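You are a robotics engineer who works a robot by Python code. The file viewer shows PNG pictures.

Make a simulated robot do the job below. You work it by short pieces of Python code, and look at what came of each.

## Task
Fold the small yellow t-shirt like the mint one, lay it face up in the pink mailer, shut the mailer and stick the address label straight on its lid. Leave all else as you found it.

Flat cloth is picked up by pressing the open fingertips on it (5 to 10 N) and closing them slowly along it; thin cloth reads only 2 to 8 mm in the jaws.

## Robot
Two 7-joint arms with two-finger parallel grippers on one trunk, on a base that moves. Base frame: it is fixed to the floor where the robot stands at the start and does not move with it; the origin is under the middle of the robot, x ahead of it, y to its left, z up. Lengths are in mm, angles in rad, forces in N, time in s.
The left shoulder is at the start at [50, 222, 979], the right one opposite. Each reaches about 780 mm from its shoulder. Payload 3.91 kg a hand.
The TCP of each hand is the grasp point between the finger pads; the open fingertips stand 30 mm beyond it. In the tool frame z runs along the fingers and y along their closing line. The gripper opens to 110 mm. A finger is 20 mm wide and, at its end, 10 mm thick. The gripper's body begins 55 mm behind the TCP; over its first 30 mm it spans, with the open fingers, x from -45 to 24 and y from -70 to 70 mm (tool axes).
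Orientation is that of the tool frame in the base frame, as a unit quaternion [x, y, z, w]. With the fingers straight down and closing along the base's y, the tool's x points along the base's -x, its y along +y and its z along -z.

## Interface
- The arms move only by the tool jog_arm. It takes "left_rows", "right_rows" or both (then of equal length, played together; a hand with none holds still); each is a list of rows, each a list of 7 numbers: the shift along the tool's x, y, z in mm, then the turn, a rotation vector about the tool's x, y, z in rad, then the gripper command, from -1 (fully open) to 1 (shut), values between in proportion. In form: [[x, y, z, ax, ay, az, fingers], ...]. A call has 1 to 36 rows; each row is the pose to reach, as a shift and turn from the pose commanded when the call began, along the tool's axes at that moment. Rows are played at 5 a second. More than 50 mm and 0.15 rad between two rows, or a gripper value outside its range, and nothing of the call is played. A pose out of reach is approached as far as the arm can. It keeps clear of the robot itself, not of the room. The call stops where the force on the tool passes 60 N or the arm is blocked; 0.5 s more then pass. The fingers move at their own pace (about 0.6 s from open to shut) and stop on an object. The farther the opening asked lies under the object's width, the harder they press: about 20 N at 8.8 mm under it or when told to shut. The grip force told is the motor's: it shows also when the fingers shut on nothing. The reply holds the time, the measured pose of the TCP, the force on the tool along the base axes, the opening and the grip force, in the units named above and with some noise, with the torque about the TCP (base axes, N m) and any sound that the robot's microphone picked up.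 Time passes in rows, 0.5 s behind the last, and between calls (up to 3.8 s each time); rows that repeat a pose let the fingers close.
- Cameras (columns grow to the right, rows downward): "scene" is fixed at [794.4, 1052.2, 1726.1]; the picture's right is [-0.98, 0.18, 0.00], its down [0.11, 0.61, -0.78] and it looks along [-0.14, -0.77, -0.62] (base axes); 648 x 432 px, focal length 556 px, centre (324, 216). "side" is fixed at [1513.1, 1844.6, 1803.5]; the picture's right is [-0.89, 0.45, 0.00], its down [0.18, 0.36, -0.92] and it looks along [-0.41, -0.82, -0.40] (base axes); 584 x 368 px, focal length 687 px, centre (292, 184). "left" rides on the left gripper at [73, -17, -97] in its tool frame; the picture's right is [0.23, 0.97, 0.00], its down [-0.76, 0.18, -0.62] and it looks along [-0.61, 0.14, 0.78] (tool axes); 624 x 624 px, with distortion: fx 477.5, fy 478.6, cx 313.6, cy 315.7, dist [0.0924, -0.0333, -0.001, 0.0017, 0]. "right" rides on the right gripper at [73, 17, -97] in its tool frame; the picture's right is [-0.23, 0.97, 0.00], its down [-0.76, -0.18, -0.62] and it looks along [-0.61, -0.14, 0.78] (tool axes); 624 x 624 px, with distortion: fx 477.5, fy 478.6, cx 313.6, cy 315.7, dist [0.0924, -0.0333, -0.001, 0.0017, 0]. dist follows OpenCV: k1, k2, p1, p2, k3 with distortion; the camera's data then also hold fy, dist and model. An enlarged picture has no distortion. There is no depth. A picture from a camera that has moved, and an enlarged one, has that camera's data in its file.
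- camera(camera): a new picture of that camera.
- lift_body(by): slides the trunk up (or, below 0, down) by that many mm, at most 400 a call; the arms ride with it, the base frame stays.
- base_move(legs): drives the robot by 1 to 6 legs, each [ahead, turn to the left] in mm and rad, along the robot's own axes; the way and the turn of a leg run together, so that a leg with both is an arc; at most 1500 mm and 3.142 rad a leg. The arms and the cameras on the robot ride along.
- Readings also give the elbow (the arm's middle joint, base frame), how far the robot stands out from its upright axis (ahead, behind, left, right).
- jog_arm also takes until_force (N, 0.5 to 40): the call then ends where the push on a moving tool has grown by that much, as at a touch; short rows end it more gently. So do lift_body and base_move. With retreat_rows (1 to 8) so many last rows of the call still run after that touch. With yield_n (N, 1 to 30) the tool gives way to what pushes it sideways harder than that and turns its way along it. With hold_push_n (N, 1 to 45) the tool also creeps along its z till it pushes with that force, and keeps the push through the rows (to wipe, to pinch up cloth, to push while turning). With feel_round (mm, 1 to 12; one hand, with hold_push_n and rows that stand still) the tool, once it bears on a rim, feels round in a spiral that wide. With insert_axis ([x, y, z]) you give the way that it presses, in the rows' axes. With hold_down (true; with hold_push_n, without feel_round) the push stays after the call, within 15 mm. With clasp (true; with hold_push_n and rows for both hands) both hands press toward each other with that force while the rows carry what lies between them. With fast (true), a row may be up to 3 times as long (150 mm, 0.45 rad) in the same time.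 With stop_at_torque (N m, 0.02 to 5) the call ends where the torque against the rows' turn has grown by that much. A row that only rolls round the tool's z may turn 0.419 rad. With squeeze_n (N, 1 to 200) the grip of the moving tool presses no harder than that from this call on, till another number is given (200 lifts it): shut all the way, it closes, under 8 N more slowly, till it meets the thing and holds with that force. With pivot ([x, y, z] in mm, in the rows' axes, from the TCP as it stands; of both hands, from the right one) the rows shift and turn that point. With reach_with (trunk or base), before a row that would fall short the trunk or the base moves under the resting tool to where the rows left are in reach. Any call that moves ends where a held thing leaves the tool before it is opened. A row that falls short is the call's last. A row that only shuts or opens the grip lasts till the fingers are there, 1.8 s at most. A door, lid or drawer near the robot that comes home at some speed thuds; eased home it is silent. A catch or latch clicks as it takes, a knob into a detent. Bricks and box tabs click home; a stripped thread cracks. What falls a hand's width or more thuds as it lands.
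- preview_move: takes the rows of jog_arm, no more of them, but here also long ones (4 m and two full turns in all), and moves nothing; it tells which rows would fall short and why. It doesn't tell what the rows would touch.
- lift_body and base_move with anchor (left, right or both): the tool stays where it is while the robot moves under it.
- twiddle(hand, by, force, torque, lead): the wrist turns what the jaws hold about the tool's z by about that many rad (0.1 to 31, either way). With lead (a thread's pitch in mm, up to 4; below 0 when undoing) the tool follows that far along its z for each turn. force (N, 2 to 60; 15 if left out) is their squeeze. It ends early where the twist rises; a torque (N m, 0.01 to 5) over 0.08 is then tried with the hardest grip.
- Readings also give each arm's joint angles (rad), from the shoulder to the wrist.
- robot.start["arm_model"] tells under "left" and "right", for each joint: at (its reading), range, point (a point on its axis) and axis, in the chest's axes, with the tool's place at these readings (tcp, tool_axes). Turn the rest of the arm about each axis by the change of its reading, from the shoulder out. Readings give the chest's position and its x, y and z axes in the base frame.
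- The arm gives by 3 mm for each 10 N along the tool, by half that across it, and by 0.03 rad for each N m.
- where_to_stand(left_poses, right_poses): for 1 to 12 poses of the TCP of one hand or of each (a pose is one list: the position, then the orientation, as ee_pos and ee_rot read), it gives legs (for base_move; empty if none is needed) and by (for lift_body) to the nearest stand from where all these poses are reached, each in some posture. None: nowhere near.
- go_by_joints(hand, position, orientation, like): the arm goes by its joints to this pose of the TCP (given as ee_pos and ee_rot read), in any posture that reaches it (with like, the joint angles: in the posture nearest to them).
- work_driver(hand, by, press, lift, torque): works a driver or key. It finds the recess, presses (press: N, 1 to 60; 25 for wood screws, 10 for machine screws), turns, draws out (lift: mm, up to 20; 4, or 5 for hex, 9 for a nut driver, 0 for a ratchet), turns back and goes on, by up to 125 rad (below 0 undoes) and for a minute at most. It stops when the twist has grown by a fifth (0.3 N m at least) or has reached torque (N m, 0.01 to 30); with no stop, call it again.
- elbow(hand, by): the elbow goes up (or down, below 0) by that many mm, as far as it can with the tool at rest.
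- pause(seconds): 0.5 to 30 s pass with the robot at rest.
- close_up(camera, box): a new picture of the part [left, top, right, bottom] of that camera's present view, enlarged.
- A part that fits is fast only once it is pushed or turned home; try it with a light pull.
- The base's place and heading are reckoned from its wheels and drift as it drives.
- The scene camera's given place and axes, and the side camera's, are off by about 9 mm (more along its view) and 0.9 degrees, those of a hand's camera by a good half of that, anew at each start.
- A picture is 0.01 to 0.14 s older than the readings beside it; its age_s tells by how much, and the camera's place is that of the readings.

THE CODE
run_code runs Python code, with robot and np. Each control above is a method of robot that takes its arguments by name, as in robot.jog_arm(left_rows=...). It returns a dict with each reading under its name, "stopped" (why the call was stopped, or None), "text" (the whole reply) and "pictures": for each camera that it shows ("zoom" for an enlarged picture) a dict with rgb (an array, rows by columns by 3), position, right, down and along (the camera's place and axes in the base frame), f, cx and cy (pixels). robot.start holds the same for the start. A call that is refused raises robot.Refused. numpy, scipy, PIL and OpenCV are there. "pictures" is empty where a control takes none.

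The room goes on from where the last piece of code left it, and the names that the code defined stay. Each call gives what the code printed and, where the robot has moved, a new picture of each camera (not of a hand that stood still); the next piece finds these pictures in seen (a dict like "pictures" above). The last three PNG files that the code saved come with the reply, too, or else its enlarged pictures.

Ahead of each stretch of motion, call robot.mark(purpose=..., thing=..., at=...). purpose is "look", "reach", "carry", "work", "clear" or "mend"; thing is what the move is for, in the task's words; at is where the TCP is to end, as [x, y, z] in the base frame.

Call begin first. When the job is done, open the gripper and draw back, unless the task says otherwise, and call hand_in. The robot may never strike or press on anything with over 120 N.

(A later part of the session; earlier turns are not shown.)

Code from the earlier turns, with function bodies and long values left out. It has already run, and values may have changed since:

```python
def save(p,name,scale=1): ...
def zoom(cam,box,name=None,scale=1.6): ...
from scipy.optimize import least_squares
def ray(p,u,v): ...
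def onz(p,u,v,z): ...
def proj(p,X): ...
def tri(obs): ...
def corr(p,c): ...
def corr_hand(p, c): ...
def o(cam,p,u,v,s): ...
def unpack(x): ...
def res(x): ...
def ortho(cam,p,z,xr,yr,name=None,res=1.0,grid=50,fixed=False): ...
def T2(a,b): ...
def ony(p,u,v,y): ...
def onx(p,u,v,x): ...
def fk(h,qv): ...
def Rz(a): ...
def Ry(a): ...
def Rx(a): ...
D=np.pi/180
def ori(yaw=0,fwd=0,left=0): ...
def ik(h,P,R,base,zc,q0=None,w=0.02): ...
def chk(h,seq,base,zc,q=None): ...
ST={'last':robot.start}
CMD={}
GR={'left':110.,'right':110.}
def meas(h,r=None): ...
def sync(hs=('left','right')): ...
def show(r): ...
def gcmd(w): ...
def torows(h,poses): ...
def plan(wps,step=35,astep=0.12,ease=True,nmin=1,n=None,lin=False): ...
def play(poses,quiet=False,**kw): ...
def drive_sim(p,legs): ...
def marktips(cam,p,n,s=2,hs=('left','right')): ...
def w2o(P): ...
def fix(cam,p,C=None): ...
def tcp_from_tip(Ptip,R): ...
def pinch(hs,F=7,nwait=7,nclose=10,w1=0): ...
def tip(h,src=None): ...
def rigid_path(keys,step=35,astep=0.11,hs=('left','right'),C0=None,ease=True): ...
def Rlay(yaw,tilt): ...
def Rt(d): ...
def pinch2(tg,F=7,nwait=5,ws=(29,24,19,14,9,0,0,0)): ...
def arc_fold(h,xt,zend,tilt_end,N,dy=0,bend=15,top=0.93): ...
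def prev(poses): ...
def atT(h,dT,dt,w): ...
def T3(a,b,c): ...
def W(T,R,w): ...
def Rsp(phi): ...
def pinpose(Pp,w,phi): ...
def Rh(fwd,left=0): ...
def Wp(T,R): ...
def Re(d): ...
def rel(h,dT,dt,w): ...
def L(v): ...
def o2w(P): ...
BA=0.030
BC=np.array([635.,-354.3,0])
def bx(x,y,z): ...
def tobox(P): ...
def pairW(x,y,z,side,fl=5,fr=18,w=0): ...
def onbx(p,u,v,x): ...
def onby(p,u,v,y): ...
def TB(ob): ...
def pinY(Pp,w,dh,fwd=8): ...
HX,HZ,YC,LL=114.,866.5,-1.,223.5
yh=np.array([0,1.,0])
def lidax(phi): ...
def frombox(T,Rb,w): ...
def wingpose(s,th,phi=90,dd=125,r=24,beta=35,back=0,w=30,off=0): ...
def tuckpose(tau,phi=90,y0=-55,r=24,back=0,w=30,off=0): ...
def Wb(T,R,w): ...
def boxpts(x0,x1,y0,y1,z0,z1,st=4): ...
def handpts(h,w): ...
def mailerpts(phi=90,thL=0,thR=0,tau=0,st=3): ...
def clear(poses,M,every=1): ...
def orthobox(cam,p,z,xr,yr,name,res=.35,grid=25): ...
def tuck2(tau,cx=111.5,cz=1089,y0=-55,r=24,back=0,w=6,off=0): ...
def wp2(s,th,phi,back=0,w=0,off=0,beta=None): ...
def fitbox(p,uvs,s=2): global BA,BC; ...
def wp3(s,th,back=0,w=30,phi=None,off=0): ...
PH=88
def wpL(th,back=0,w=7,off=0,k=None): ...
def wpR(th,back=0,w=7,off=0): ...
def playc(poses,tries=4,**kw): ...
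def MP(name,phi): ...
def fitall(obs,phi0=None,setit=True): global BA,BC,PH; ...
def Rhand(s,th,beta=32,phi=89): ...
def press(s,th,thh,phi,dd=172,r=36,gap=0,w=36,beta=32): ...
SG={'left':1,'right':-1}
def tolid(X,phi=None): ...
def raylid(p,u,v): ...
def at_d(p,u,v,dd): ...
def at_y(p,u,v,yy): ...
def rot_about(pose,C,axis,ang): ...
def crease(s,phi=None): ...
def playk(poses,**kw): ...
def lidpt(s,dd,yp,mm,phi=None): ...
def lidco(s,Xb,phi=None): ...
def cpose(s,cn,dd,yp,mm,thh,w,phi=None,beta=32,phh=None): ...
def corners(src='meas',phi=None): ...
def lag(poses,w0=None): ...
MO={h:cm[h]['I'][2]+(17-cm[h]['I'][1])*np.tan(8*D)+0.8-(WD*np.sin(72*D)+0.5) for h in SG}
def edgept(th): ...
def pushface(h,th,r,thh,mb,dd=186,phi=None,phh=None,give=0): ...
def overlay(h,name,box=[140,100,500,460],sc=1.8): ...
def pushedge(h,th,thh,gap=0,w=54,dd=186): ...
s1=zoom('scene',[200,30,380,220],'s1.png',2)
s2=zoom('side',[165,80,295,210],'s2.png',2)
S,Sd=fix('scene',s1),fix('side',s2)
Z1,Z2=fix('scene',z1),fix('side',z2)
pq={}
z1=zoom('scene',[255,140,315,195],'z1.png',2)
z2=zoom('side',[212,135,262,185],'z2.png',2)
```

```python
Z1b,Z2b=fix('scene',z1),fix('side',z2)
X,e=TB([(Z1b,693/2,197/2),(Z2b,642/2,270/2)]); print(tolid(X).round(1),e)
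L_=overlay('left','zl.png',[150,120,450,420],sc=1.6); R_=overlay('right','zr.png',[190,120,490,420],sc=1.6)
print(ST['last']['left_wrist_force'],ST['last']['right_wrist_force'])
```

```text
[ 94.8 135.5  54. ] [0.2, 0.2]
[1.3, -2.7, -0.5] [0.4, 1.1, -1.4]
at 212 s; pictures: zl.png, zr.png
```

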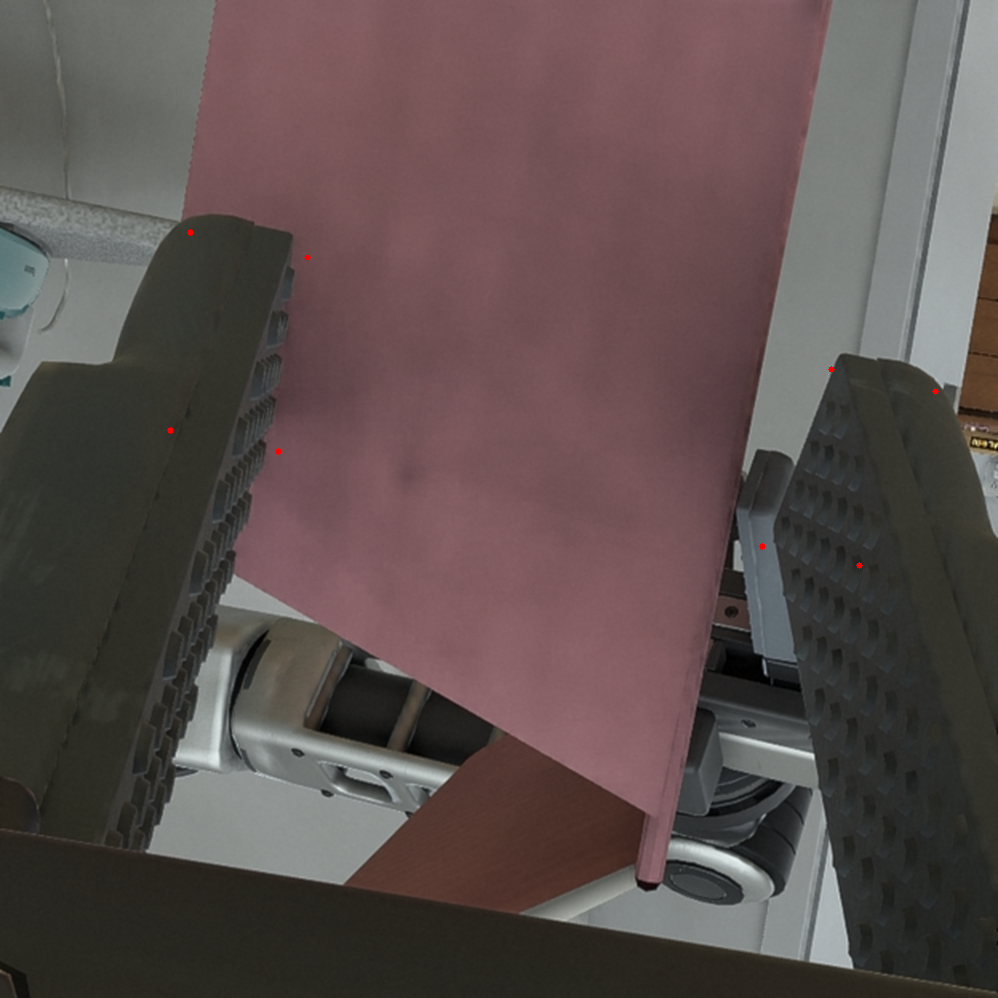

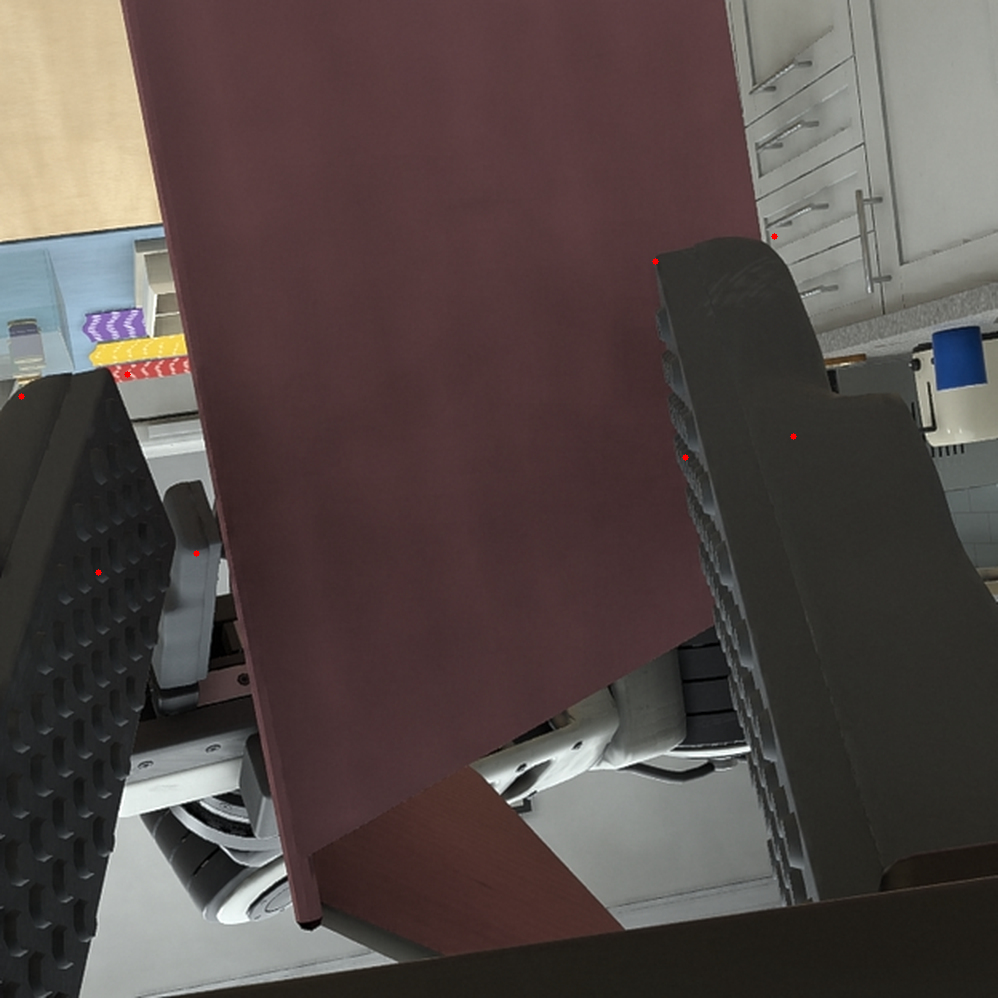

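```python
sc=1.6
for h,f,cr,cal in(('left',L_,[(830,10),(748,440),(668,870)],.35),('right',R_,[(124,10),(215,480),(297,915)],1.0)):
    s=SG[h]
    def rl(u,v):
        o,dv=ray(f,u/sc,v/sc); a=lidco(s,tobox(o)); b=lidco(s,tobox(o+dv*100)); return a,(b-a)/100
    def aty(u,v,y): a,b=rl(u,v); return (a+b*(y-a[1])/b[1])
    c=np.array([aty(u,v,0) for u,v in cr]); MO[h]=np.polyval(np.polyfit(c[:,0],c[:,2],1),186)+cal+1.5; print(h,c.round(1).tolist(),MO[h])
seq=[(90,-13),(98,-13),(108,-12),(120,-11),(133,-9),(146,-6),(158,-4),(168,-2),(174,-1),(178,0),(178,0),(178,0),(178,0)]
po={h:[pushface(h,a,42,b,-2.0,give=1) for a,b in seq] for h in SG}
po=lag(po)
print([round(float(p[2]),1) for p in po['left']])
prev(po)
```

```text
left [[136.7, 0.0, -0.8], [176.4, 0.0, -0.6], [218.3, 0.0, -0.7]] 1.1732643814421055
right [[133.4, 0.0, 0.3], [177.4, 0.0, 0.3], [220.4, 0.0, 0.1]] 2.6935819630071896
[47.5, 45.2, 45.0, 43.4, 39.9, 34.2, 26.9, 19.2, 12.2, 7.9, 5.0, 5.0, 5.0, 5.0]
rows 14 every row is in reach
at 212 s; pictures: scene, side
```

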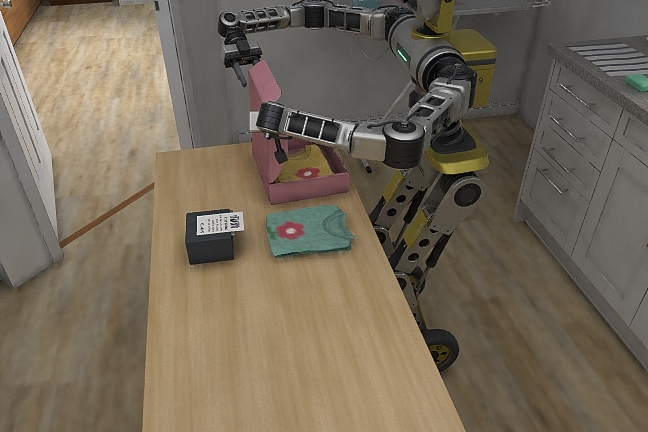

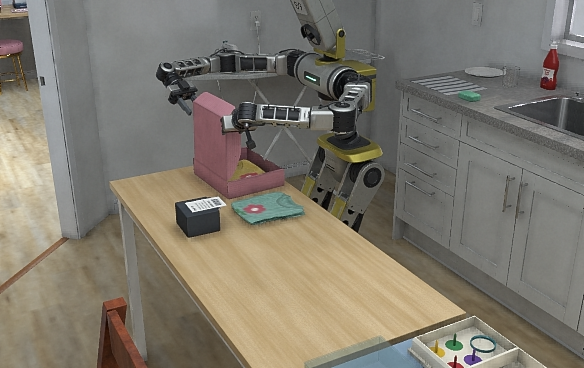

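```python
PH0=PH
def wingsC(h,phi,th=112,thh=-13,r=43,mb=-2.2,give=.5): return pushface(h,th,r,thh,mb,phi=phi,give=give)
pd1={h:[wingsC(h,PH0,91),wingsC(h,PH0,99),wingsC(h,PH0,107),wingsC(h,PH0-1,112),wingsC(h,PH0-3.5),wingsC(h,PH0-7),wingsC(h,PH0-11),wingsC(h,PH0-14),wingsC(h,72)] for h in SG}
for h in SG: pd1[h]=[(P,R,47.5 if i<2 else 43.5) for i,(P,R,w) in enumerate(pd1[h])]
print(wingsC('left',72)[2])
full={h:pd1[h]+[wingsC(h,f) for f in (66,60,54,48,42,36)] for h in SG}
prev(full)
robot.mark(purpose='work',thing='shut the mailer lid',at=[float(v) for v in pd1['left'][-1][0]])
r=playk(pd1)
s1=zoom('scene',[200,30,380,220],'s1.png',2)
s2=zoom('side',[165,80,295,210],'s2.png',2)
```

```text
43.75218120631832
rows 15 every row is in reach
t 214.7 stopped: None
left [ 644.4 -216.7 1046.7] F [-0.8  0.   1.7] w 43.8 gf 1.0 q [1.49, 1.04, -1.5, 1.9, 2.25, -0.86, -1.29]
right [ 670.8 -495.  1044.9] F [0.1 0.2 0.3] w 43.8 gf 1.3 q [1.46, 1.03, -1.44, 1.6, 2.42, -1.21, -1.63]
  | left joints allow a turn about the tool's z of: [1.745, -4.712]
  | right joints allow a turn about the tool's z of: [4.887, -1.396]
  | robot x, y, heading: [213.6, -326.7, 0.009]
  | chest position: [213.1, -328.4, 1162.3]
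at 215 s; pictures: scene, right, left, side, s1.png, s2.png
```

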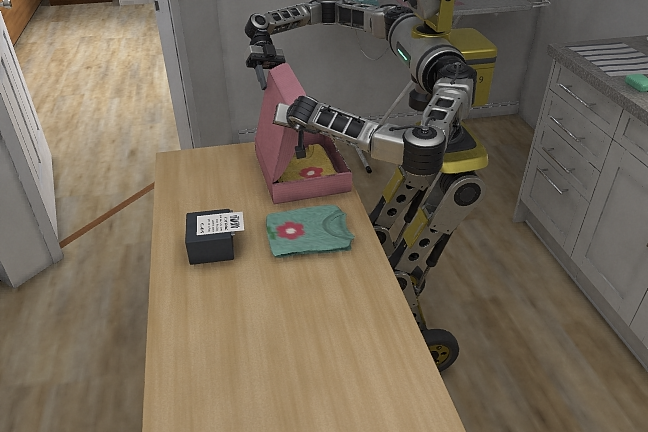

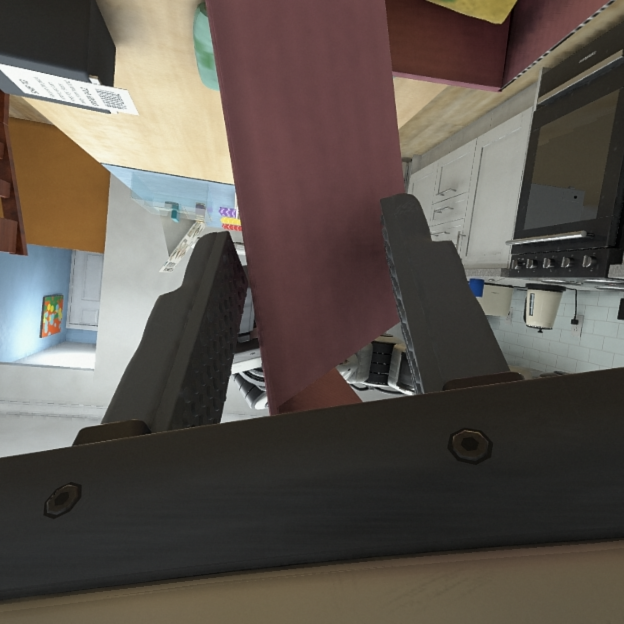

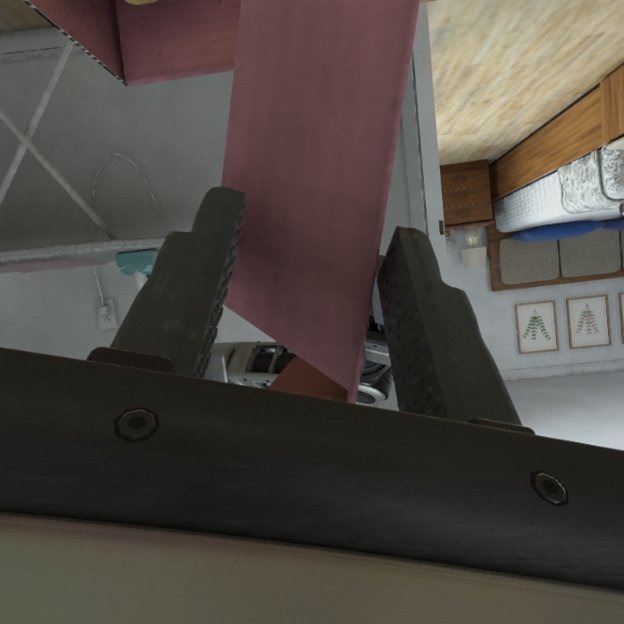

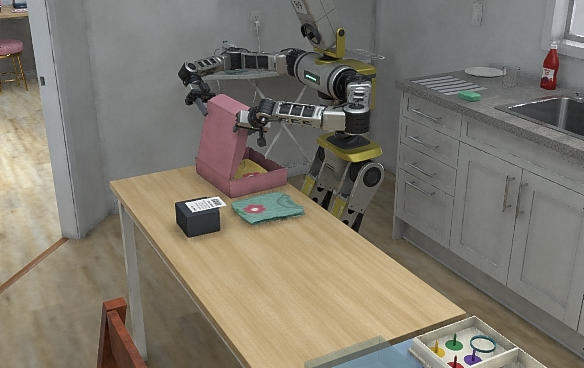

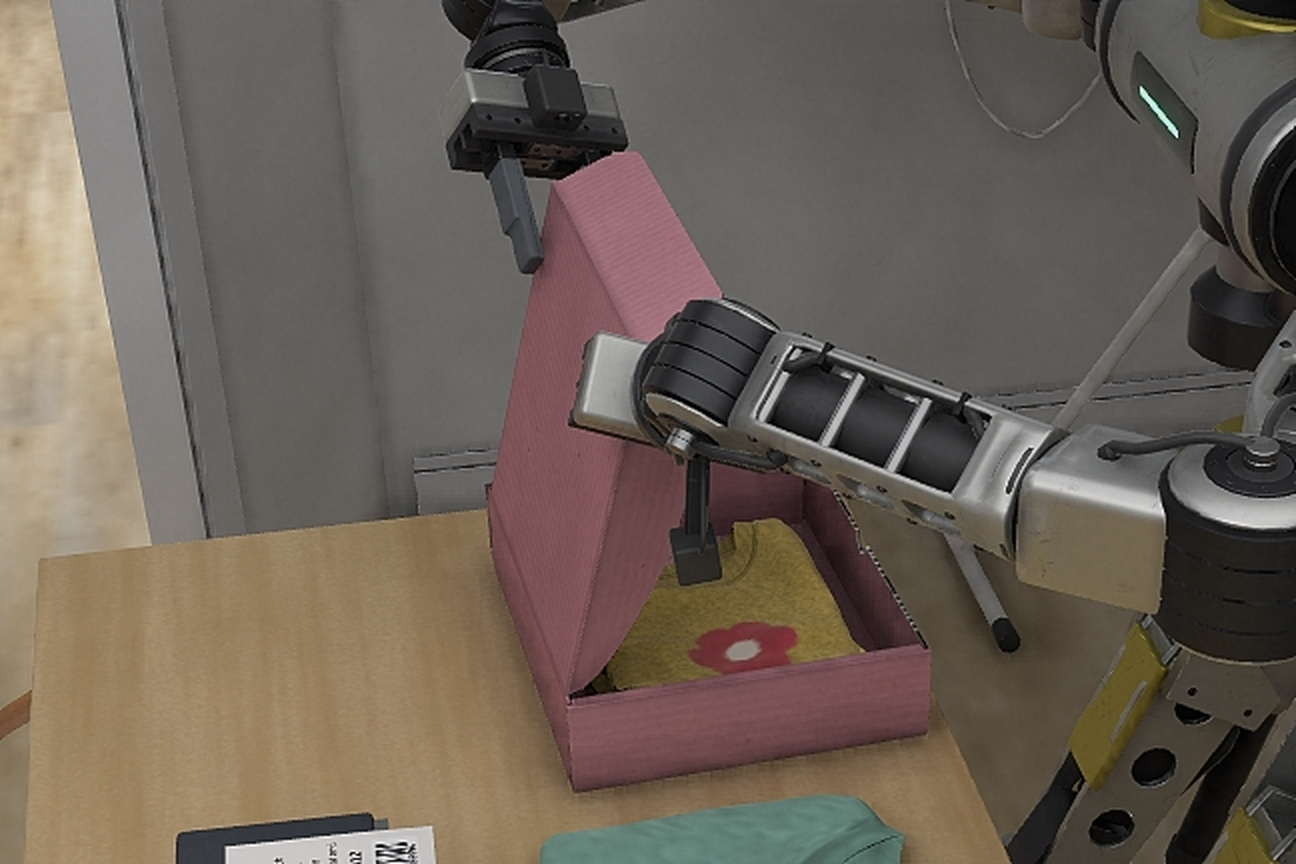

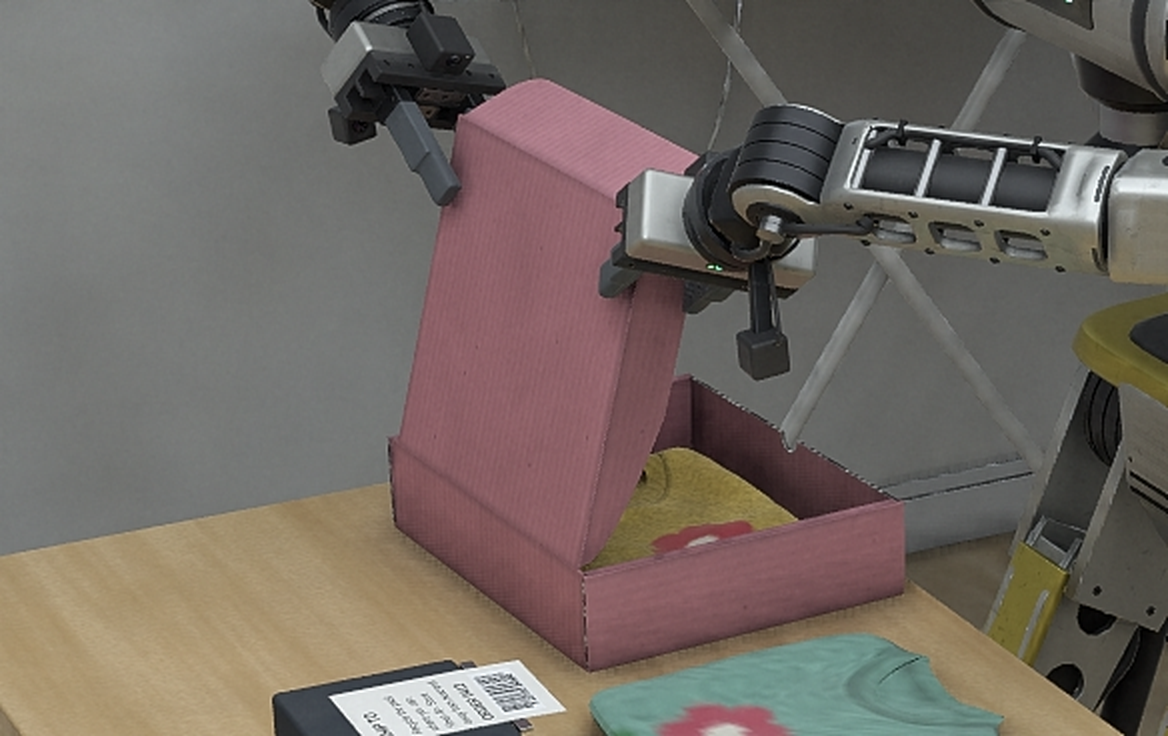

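```python
S,Sd=fix('scene',s1),fix('side',s2)
fitall([(S,'FLb',928,732),(S,'BLb',574,791),(Sd,'FRt',690,375),(Sd,'FLb',904,592),(S,'tR',554,181),(Sd,'tR',458,116),(Sd,'tL',618,199)],phi0=75)
cm=corners()
print('BLb',TB([(S,574/2,791/2),(Sd,589/2,669/2)]),'FLb',TB([(S,928/2,732/2),(Sd,904/2,592/2)]))
print('table edge',onz(S,975/2,800/2,801),onz(S,935/2,715/2,801))
z2=zoom('side',[200,150,270,205],'z2.png',2)
```

```text
fit [604.2584, -362.8252, 0.0723, 77.0872] {'FLb0': 1.7, 'BLb1': 3.7, 'FRt2': 5.4, 'FLb3': 1.7, 'tR4': 4.9, 'tR5': 3.8, 'tL6': 11.0}
meas left {'O': [183.5, -18.3, 5.5], 'I': [179.9, -9.7, 48.3]}
meas right {'O': [180.4, -31.8, 1.7], 'I': [177.0, -21.0, 44.0]}
BLb (array([114.9, 149.2, 804.4]), [0.2, 0.2]) FLb (array([-116.2,  140.8,  800.9]), [0.0, 0.0])
table edge [ 465.9 -154.1  801. ] [ 469.6 -248.4  801. ]
at 215 s; pictures: z2.png
```

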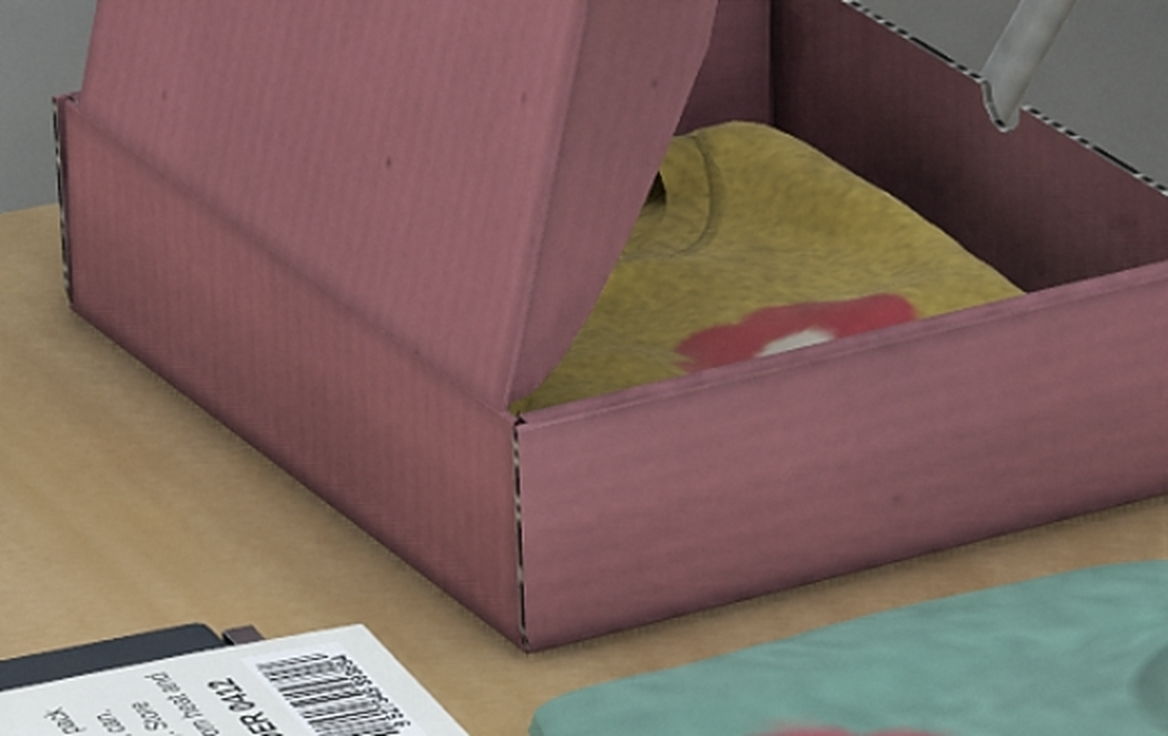

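```python
def fittilt(obs,phi0,setit=True):
    global BC,BA,PH,TILT
    def pt(v,n):
        X=np.array(MP(n,v[3]),float)-[-115,0,801]; X=Ry(-v[4]*D)@X+[-115,0,801]
        return np.r_[v[:2],0]+Rz(v[2])@X
    def f(v):
        e=[]
        for p,n,u,vv in obs:
            o,d=ray(p,u/2,vv/2); w_=pt(v,n)-o; e+=list(w_-d*(w_@d))
        return np.r_[e,0.001*(v[3]-phi0),0.01*v[4]]
    s=least_squares(f,[BC[0],BC[1],BA,phi0,0]); e=np.linalg.norm(s.fun[:-2].reshape(-1,3),axis=1)
    print('fit',s.x.round(4).tolist(),dict(zip([o[1]+str(i) for i,o in enumerate(obs)],e.round(1).tolist())))
    if setit: BC=np.r_[s.x[:2],0]; BA=s.x[2]; PH=s.x[3]; TILT=s.x[4]
fittilt([(S,'FLb',928,732),(S,'BLb',574,791),(Sd,'BLb',589,669),(Sd,'FRt',690,375),(Sd,'FLb',904,592),(S,'tR',554,181),(Sd,'tR',458,116),(Sd,'BRb',396,525)],75)
print(Ry(-0.1)@[1,0,0])
cm=corners(phi=PH-TILT)
```

```text
fit [606.0563, -359.1691, 0.0959, 75.4029, 0.1394] {'FLb0': 0.3, 'BLb1': 0.9, 'BLb2': 1.0, 'FRt3': 1.1, 'FLb4': 0.3, 'tR5': 1.5, 'tR6': 1.9, 'BRb7': 0.9}
[1.  0.  0.1]
meas left {'O': [183.5, -23.4, -0.7], 'I': [181.1, -13.8, 42.0]}
meas right {'O': [181.5, -26.7, 0.3], 'I': [179.5, -16.8, 43.0]}
at 215 s; pictures: none, as the robot has not moved
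```

```python
cm=corners(); 
for h in SG: MO[h]=cm[h]['O'][2]+2.2
DD=float(np.mean([cm[h]['I'][0] for h in SG])); print(MO,DD)
seq=[(120,-11),(133,-9),(146,-6),(158,-4),(168,-2),(175,-1),(178,0),(178,0),(178,0)]
po={h:[pushface(h,a,43,b,-2.2,dd=DD,give=1,phh=PH-3*(1-min(1,(i+1)/5))) for i,(a,b) in enumerate(seq)] for h in SG}
for h in SG: po[h]=[(P,R,w if w>10 else 4.5) for P,R,w in po[h]]
po=lag(po)
print([round(float(p[2]),1) for p in po['left']])
robot.mark(purpose='reach',thing='side edges of the mailer lid',at=[float(v) for v in po['left'][-1][0]])
if prev(po): r=playk(po)
cm=corners()
s1=zoom('scene',[200,30,380,220],'s1.png',2)
s2=zoom('side',[165,80,295,210],'s2.png',2)
```

```text
meas left {'O': [183.5, -23.4, -0.3], 'I': [181.0, -13.8, 42.4]}
meas right {'O': [181.5, -26.7, 0.8], 'I': [179.4, -16.8, 43.4]}
{'left': np.float64(1.9392277608830546), 'right': np.float64(2.988037194920179)} 180.22586558190878
[43.5, 41.0, 35.1, 27.6, 19.7, 12.6, 4.5, 4.5, 4.5, 4.5]
rows 10 every row is in reach
t 216.9 stopped: None
left [ 658.8 -239.4 1047.2] F [-2.5  1.9  0.3] w 8.4 gf 10.1 q [1.51, 1.01, -1.56, 1.95, 2.13, -0.65, -1.0]
right [ 681.2 -474.2 1045.6] F [ 0.6 -5.9 -1.5] w 8.4 gf 9.5 q [1.43, 1.05, -1.45, 1.7, 2.4, -0.99, -1.43]
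  | left_mean force: [-2.45, 2.44, 0.3]
  | right_mean force: [0.57, -5.95, -1.03]
  | left joints allow a turn about the tool's z of: [2.094, -4.538]
  | right joints allow a turn about the tool's z of: [4.712, -1.745]
  | robot x, y, heading: [213.5, -326.7, 0.009]
  | chest position: [213.0, -328.5, 1162.3]
meas left {'O': [179.9, -43.4, -0.7], 'I': [180.0, -43.2, 7.7]}
meas right {'O': [178.4, -42.3, -0.5], 'I': [178.5, -42.2, 7.9]}
at 217 s; pictures: scene, right, left, side, s1.png, s2.png
```

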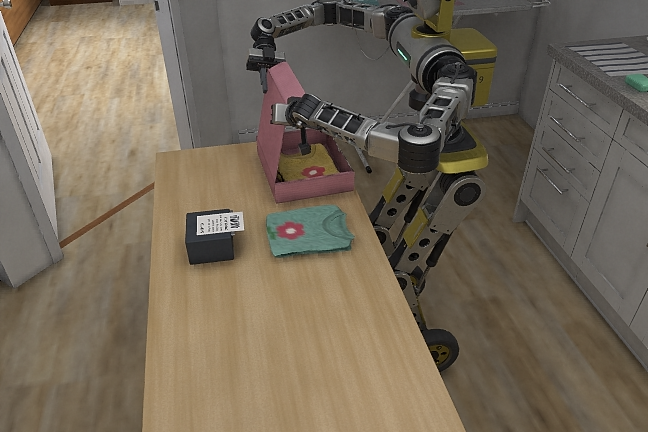

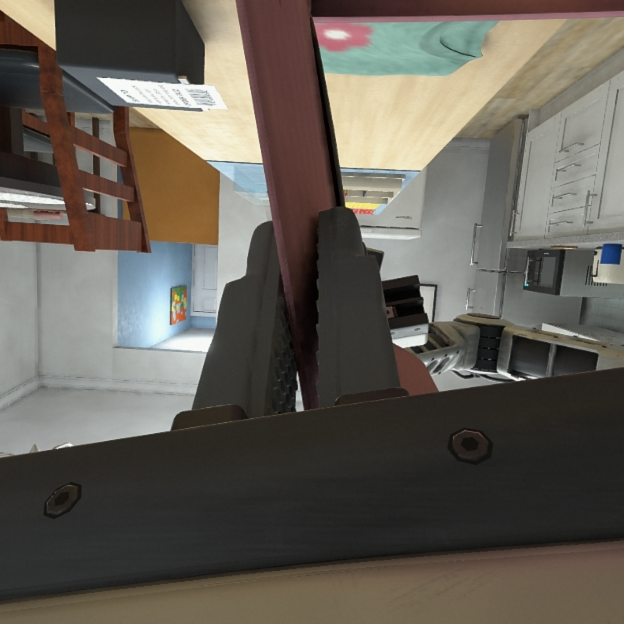

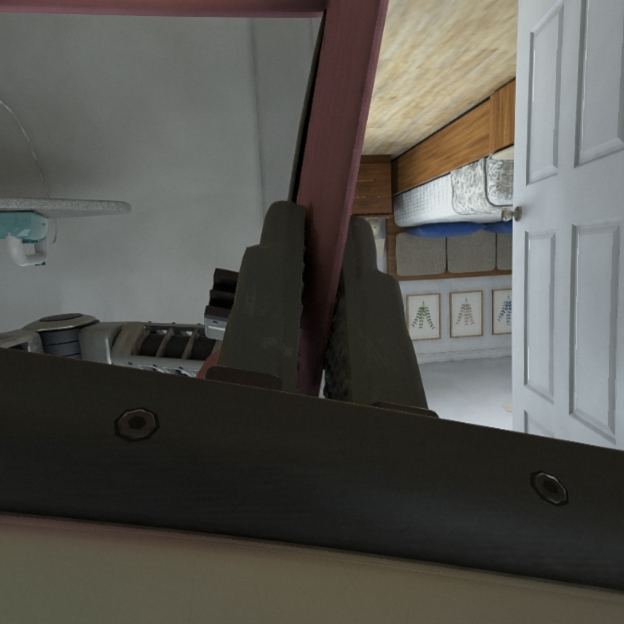

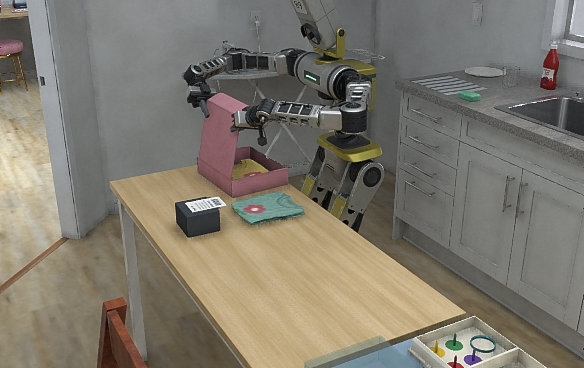

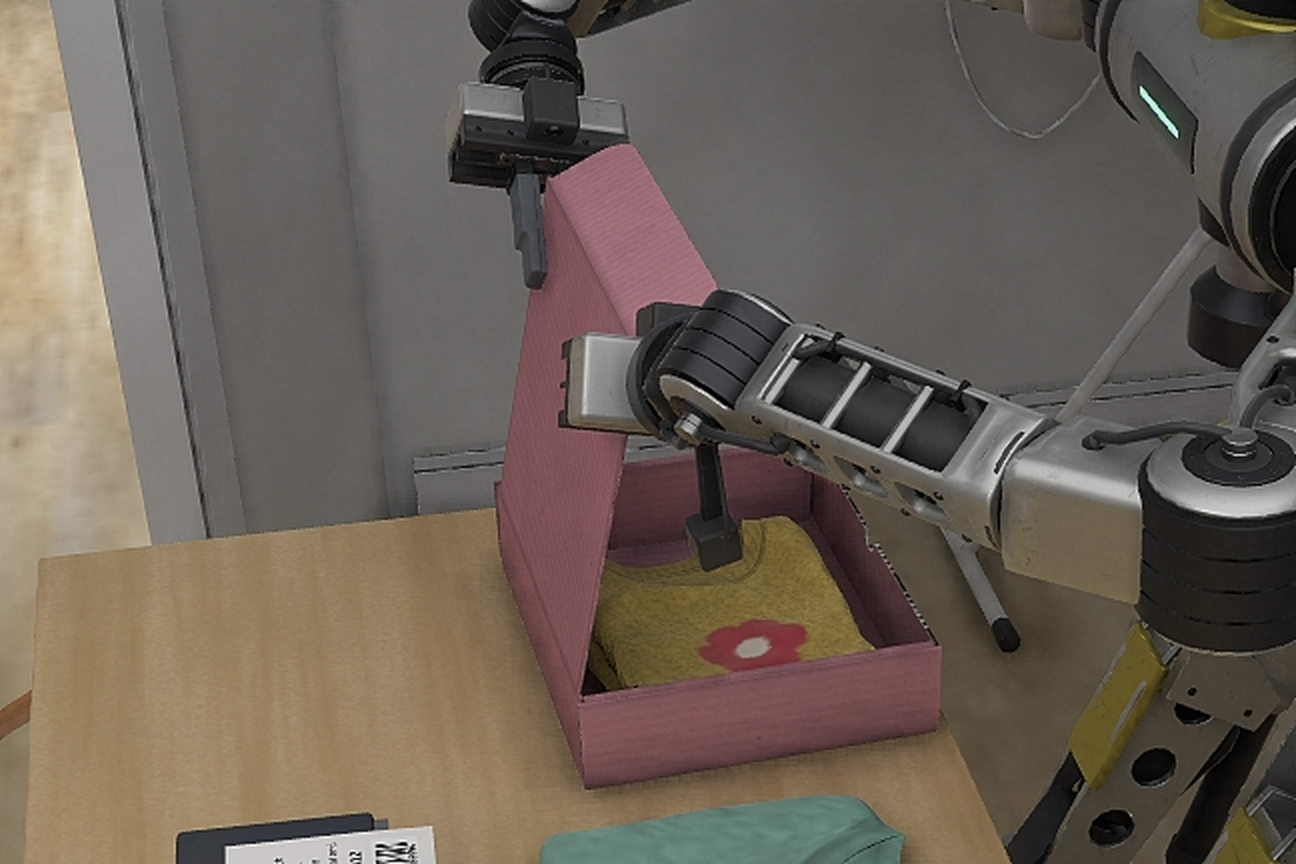

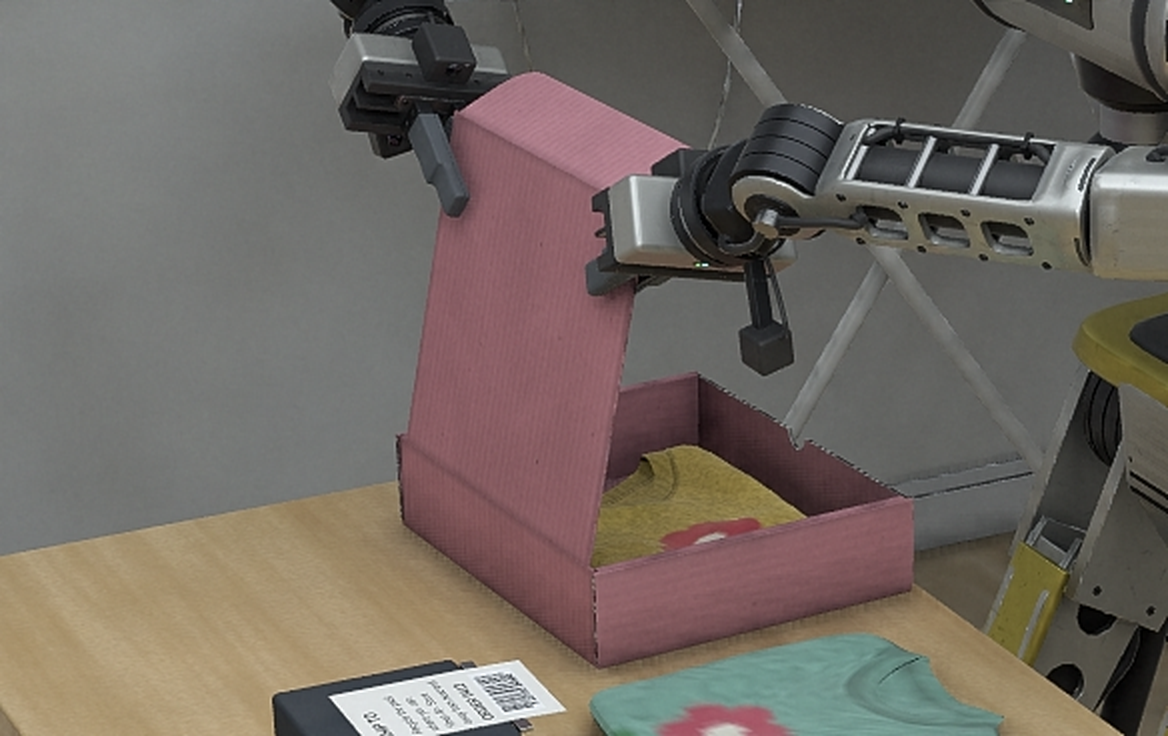

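```python
S,Sd=fix('scene',s1),fix('side',s2)
fittilt([(S,'FLb',938,728),(S,'BLb',586,788),(Sd,'BLb',598,667),(Sd,'FRt',697,372),(Sd,'FLb',913,589),(S,'tR',547,178),(Sd,'tR',453,111),(Sd,'BRb',403,521)],76)
cm=corners(); cc=corners('cmd')
BCs,BAs,PHs=BC.copy(),BA,PH
REL={h:(tobox(CMD[h][0]),Rz(-BA)@CMD[h][1]) for h in SG}
def lidmove(phi,bc,ba,short=0,w=None):
    out={}
    for h in SG:
        Pb,Rb=REL[h]; H=np.array([HX,0,HZ]); Q=Ry((phi-PHs)*D)
        Pn=H+Q@(Pb-H)-lidax(phi)[0]*short
        out[h]=(np.r_[bc[:2],0]+Rz(ba)@Pn,Rz(ba)@Q@Rb,w or GR[h])
    return out
print(Ry(-0.2)@lidax(80)[0],lidax(80-0.2/D)[0])
BCt,BAt=np.array([636,-356.,0]),0.045
N=14; v=np.minimum(1,np.minimum(np.arange(1,N+1),np.arange(N,0,-1))/2.5); u=np.cumsum(v)/v.sum()
phs=PHs+(22-PHs)*u; g=np.clip((u-.15)/.85,0,1); g=g*g*(3-2*g)
steps=[lidmove(f,BCs+(BCt-BCs)*k,BAs+(BAt-BAs)*k,min(1.0,4*uu)) for f,k,uu in zip(phs,g,u)]
pd2={h:[s_[h] for s_ in steps] for h in SG}
print(phs.round(1)); prev(pd2)
BC,BA=BCt,BAt; clear({h:pd2[h][-1:] for h in SG},mailerpts(22,172,172,50)); BC,BA=BCs,BAs
for h in SG:
    P,R,w=pd2[h][-1]; X=P+np.vstack(handpts(h,w))@R.T; print(h,P,'lowest',X[:,2].min())
```

```text
fit [599.4215, -361.0306, 0.0999, 78.1448, 0.241] {'FLb0': 0.4, 'BLb1': 0.7, 'BLb2': 0.3, 'FRt3': 0.7, 'FLb4': 0.8, 'tR5': 0.9, 'tR6': 1.0, 'BRb7': 1.1}
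meas left {'O': [178.3, -42.5, 0.9], 'I': [178.0, -42.3, 9.3]}
meas right {'O': [176.9, -43.2, 1.8], 'I': [176.6, -43.2, 10.2]}
cmd left {'O': [178.6, -43.0, 1.7], 'I': [178.3, -43.0, 6.2]}
cmd right {'O': [178.6, -44.8, 3.5], 'I': [178.4, -44.9, 8.0]}
[-0.4  0.   0.9] [-0.4  0.   0.9]
[76.3 72.7 68.2 63.7 59.1 54.6 50.1 45.5 41.  36.5 32.  27.4 23.8 22. ]
rows 14 every row is in reach
left {('fing', 'lid'): (1.0, 0), ('fing', 'tuck'): (17.3, 0), ('fing', 'wingL'): (0.5, 0), ('body', 'lid'): (24.8, 0), ('body', 'tuck'): (14.2, 0), ('body', 'wingL'): (28.0, 0), ('body', 'walls'): (26.9, 0)}
right {('fing', 'lid'): (0.5, 0), ('fing', 'tuck'): (17.8, 0), ('fing', 'wingR'): (0.4, 0), ('body', 'lid'): (25.5, 0), ('body', 'tuck'): (15.2, 0), ('body', 'wingR'): (30.3, 0), ('body', 'walls'): (26.0, 0)}
left [ 572.  -244.3  931.8] lowest 878.2746568873264
right [ 581.6 -477.7  930.1] lowest 876.1141855856762
at 217 s; pictures: scene, side
```

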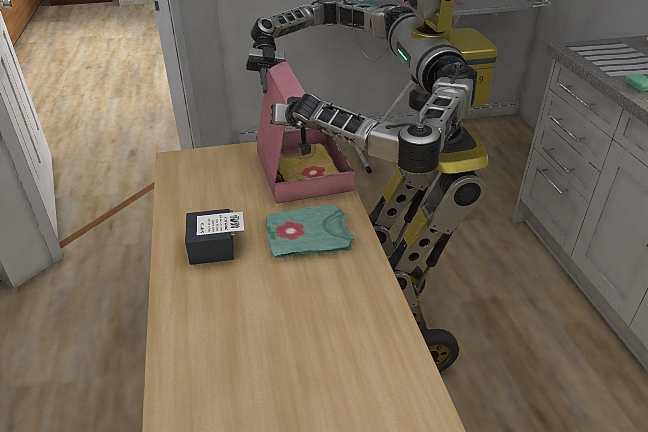

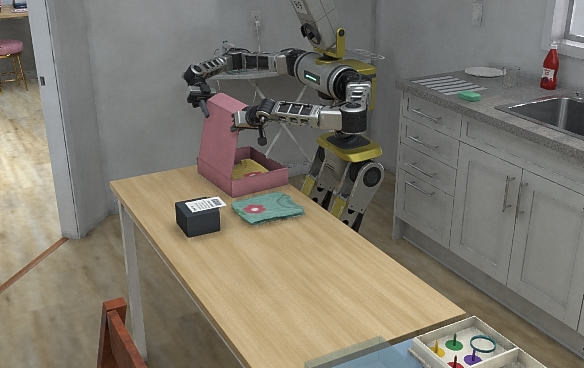

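```python
robot.mark(purpose='work',thing='shut the mailer lid',at=[float(v) for v in pd2['left'][-1][0]])
r=playk(pd2)
s1=zoom('scene',[220,90,380,220],'s1.png',2)
s2=zoom('side',[175,110,305,210],'s2.png',2)
```

```text
t 220.1 stopped: None
left [ 571.8 -243.2  930.9] F [ 0.4  1.3 -0.3] w 8.4 gf 10.1 q [0.35, 1.1, -1.03, 2.26, -0.02, -0.07, -0.42]
right [ 581.8 -478.9  929.8] F [ 0.8 -3.9  0.5] w 8.1 gf 9.0 q [-0.05, 1.19, -0.52, 2.15, 2.6, -0.32, -3.01]
  | left joints allow a turn about the tool's z of: [4.014, -5.236]
  | right joints allow a turn about the tool's z of: [6.109, -0.524]
  | robot x, y, heading: [213.6, -326.7, 0.009]
  | chest position: [213.1, -328.4, 1159.9]
at 220 s; pictures: scene, right, left, side, s1.png, s2.png
```

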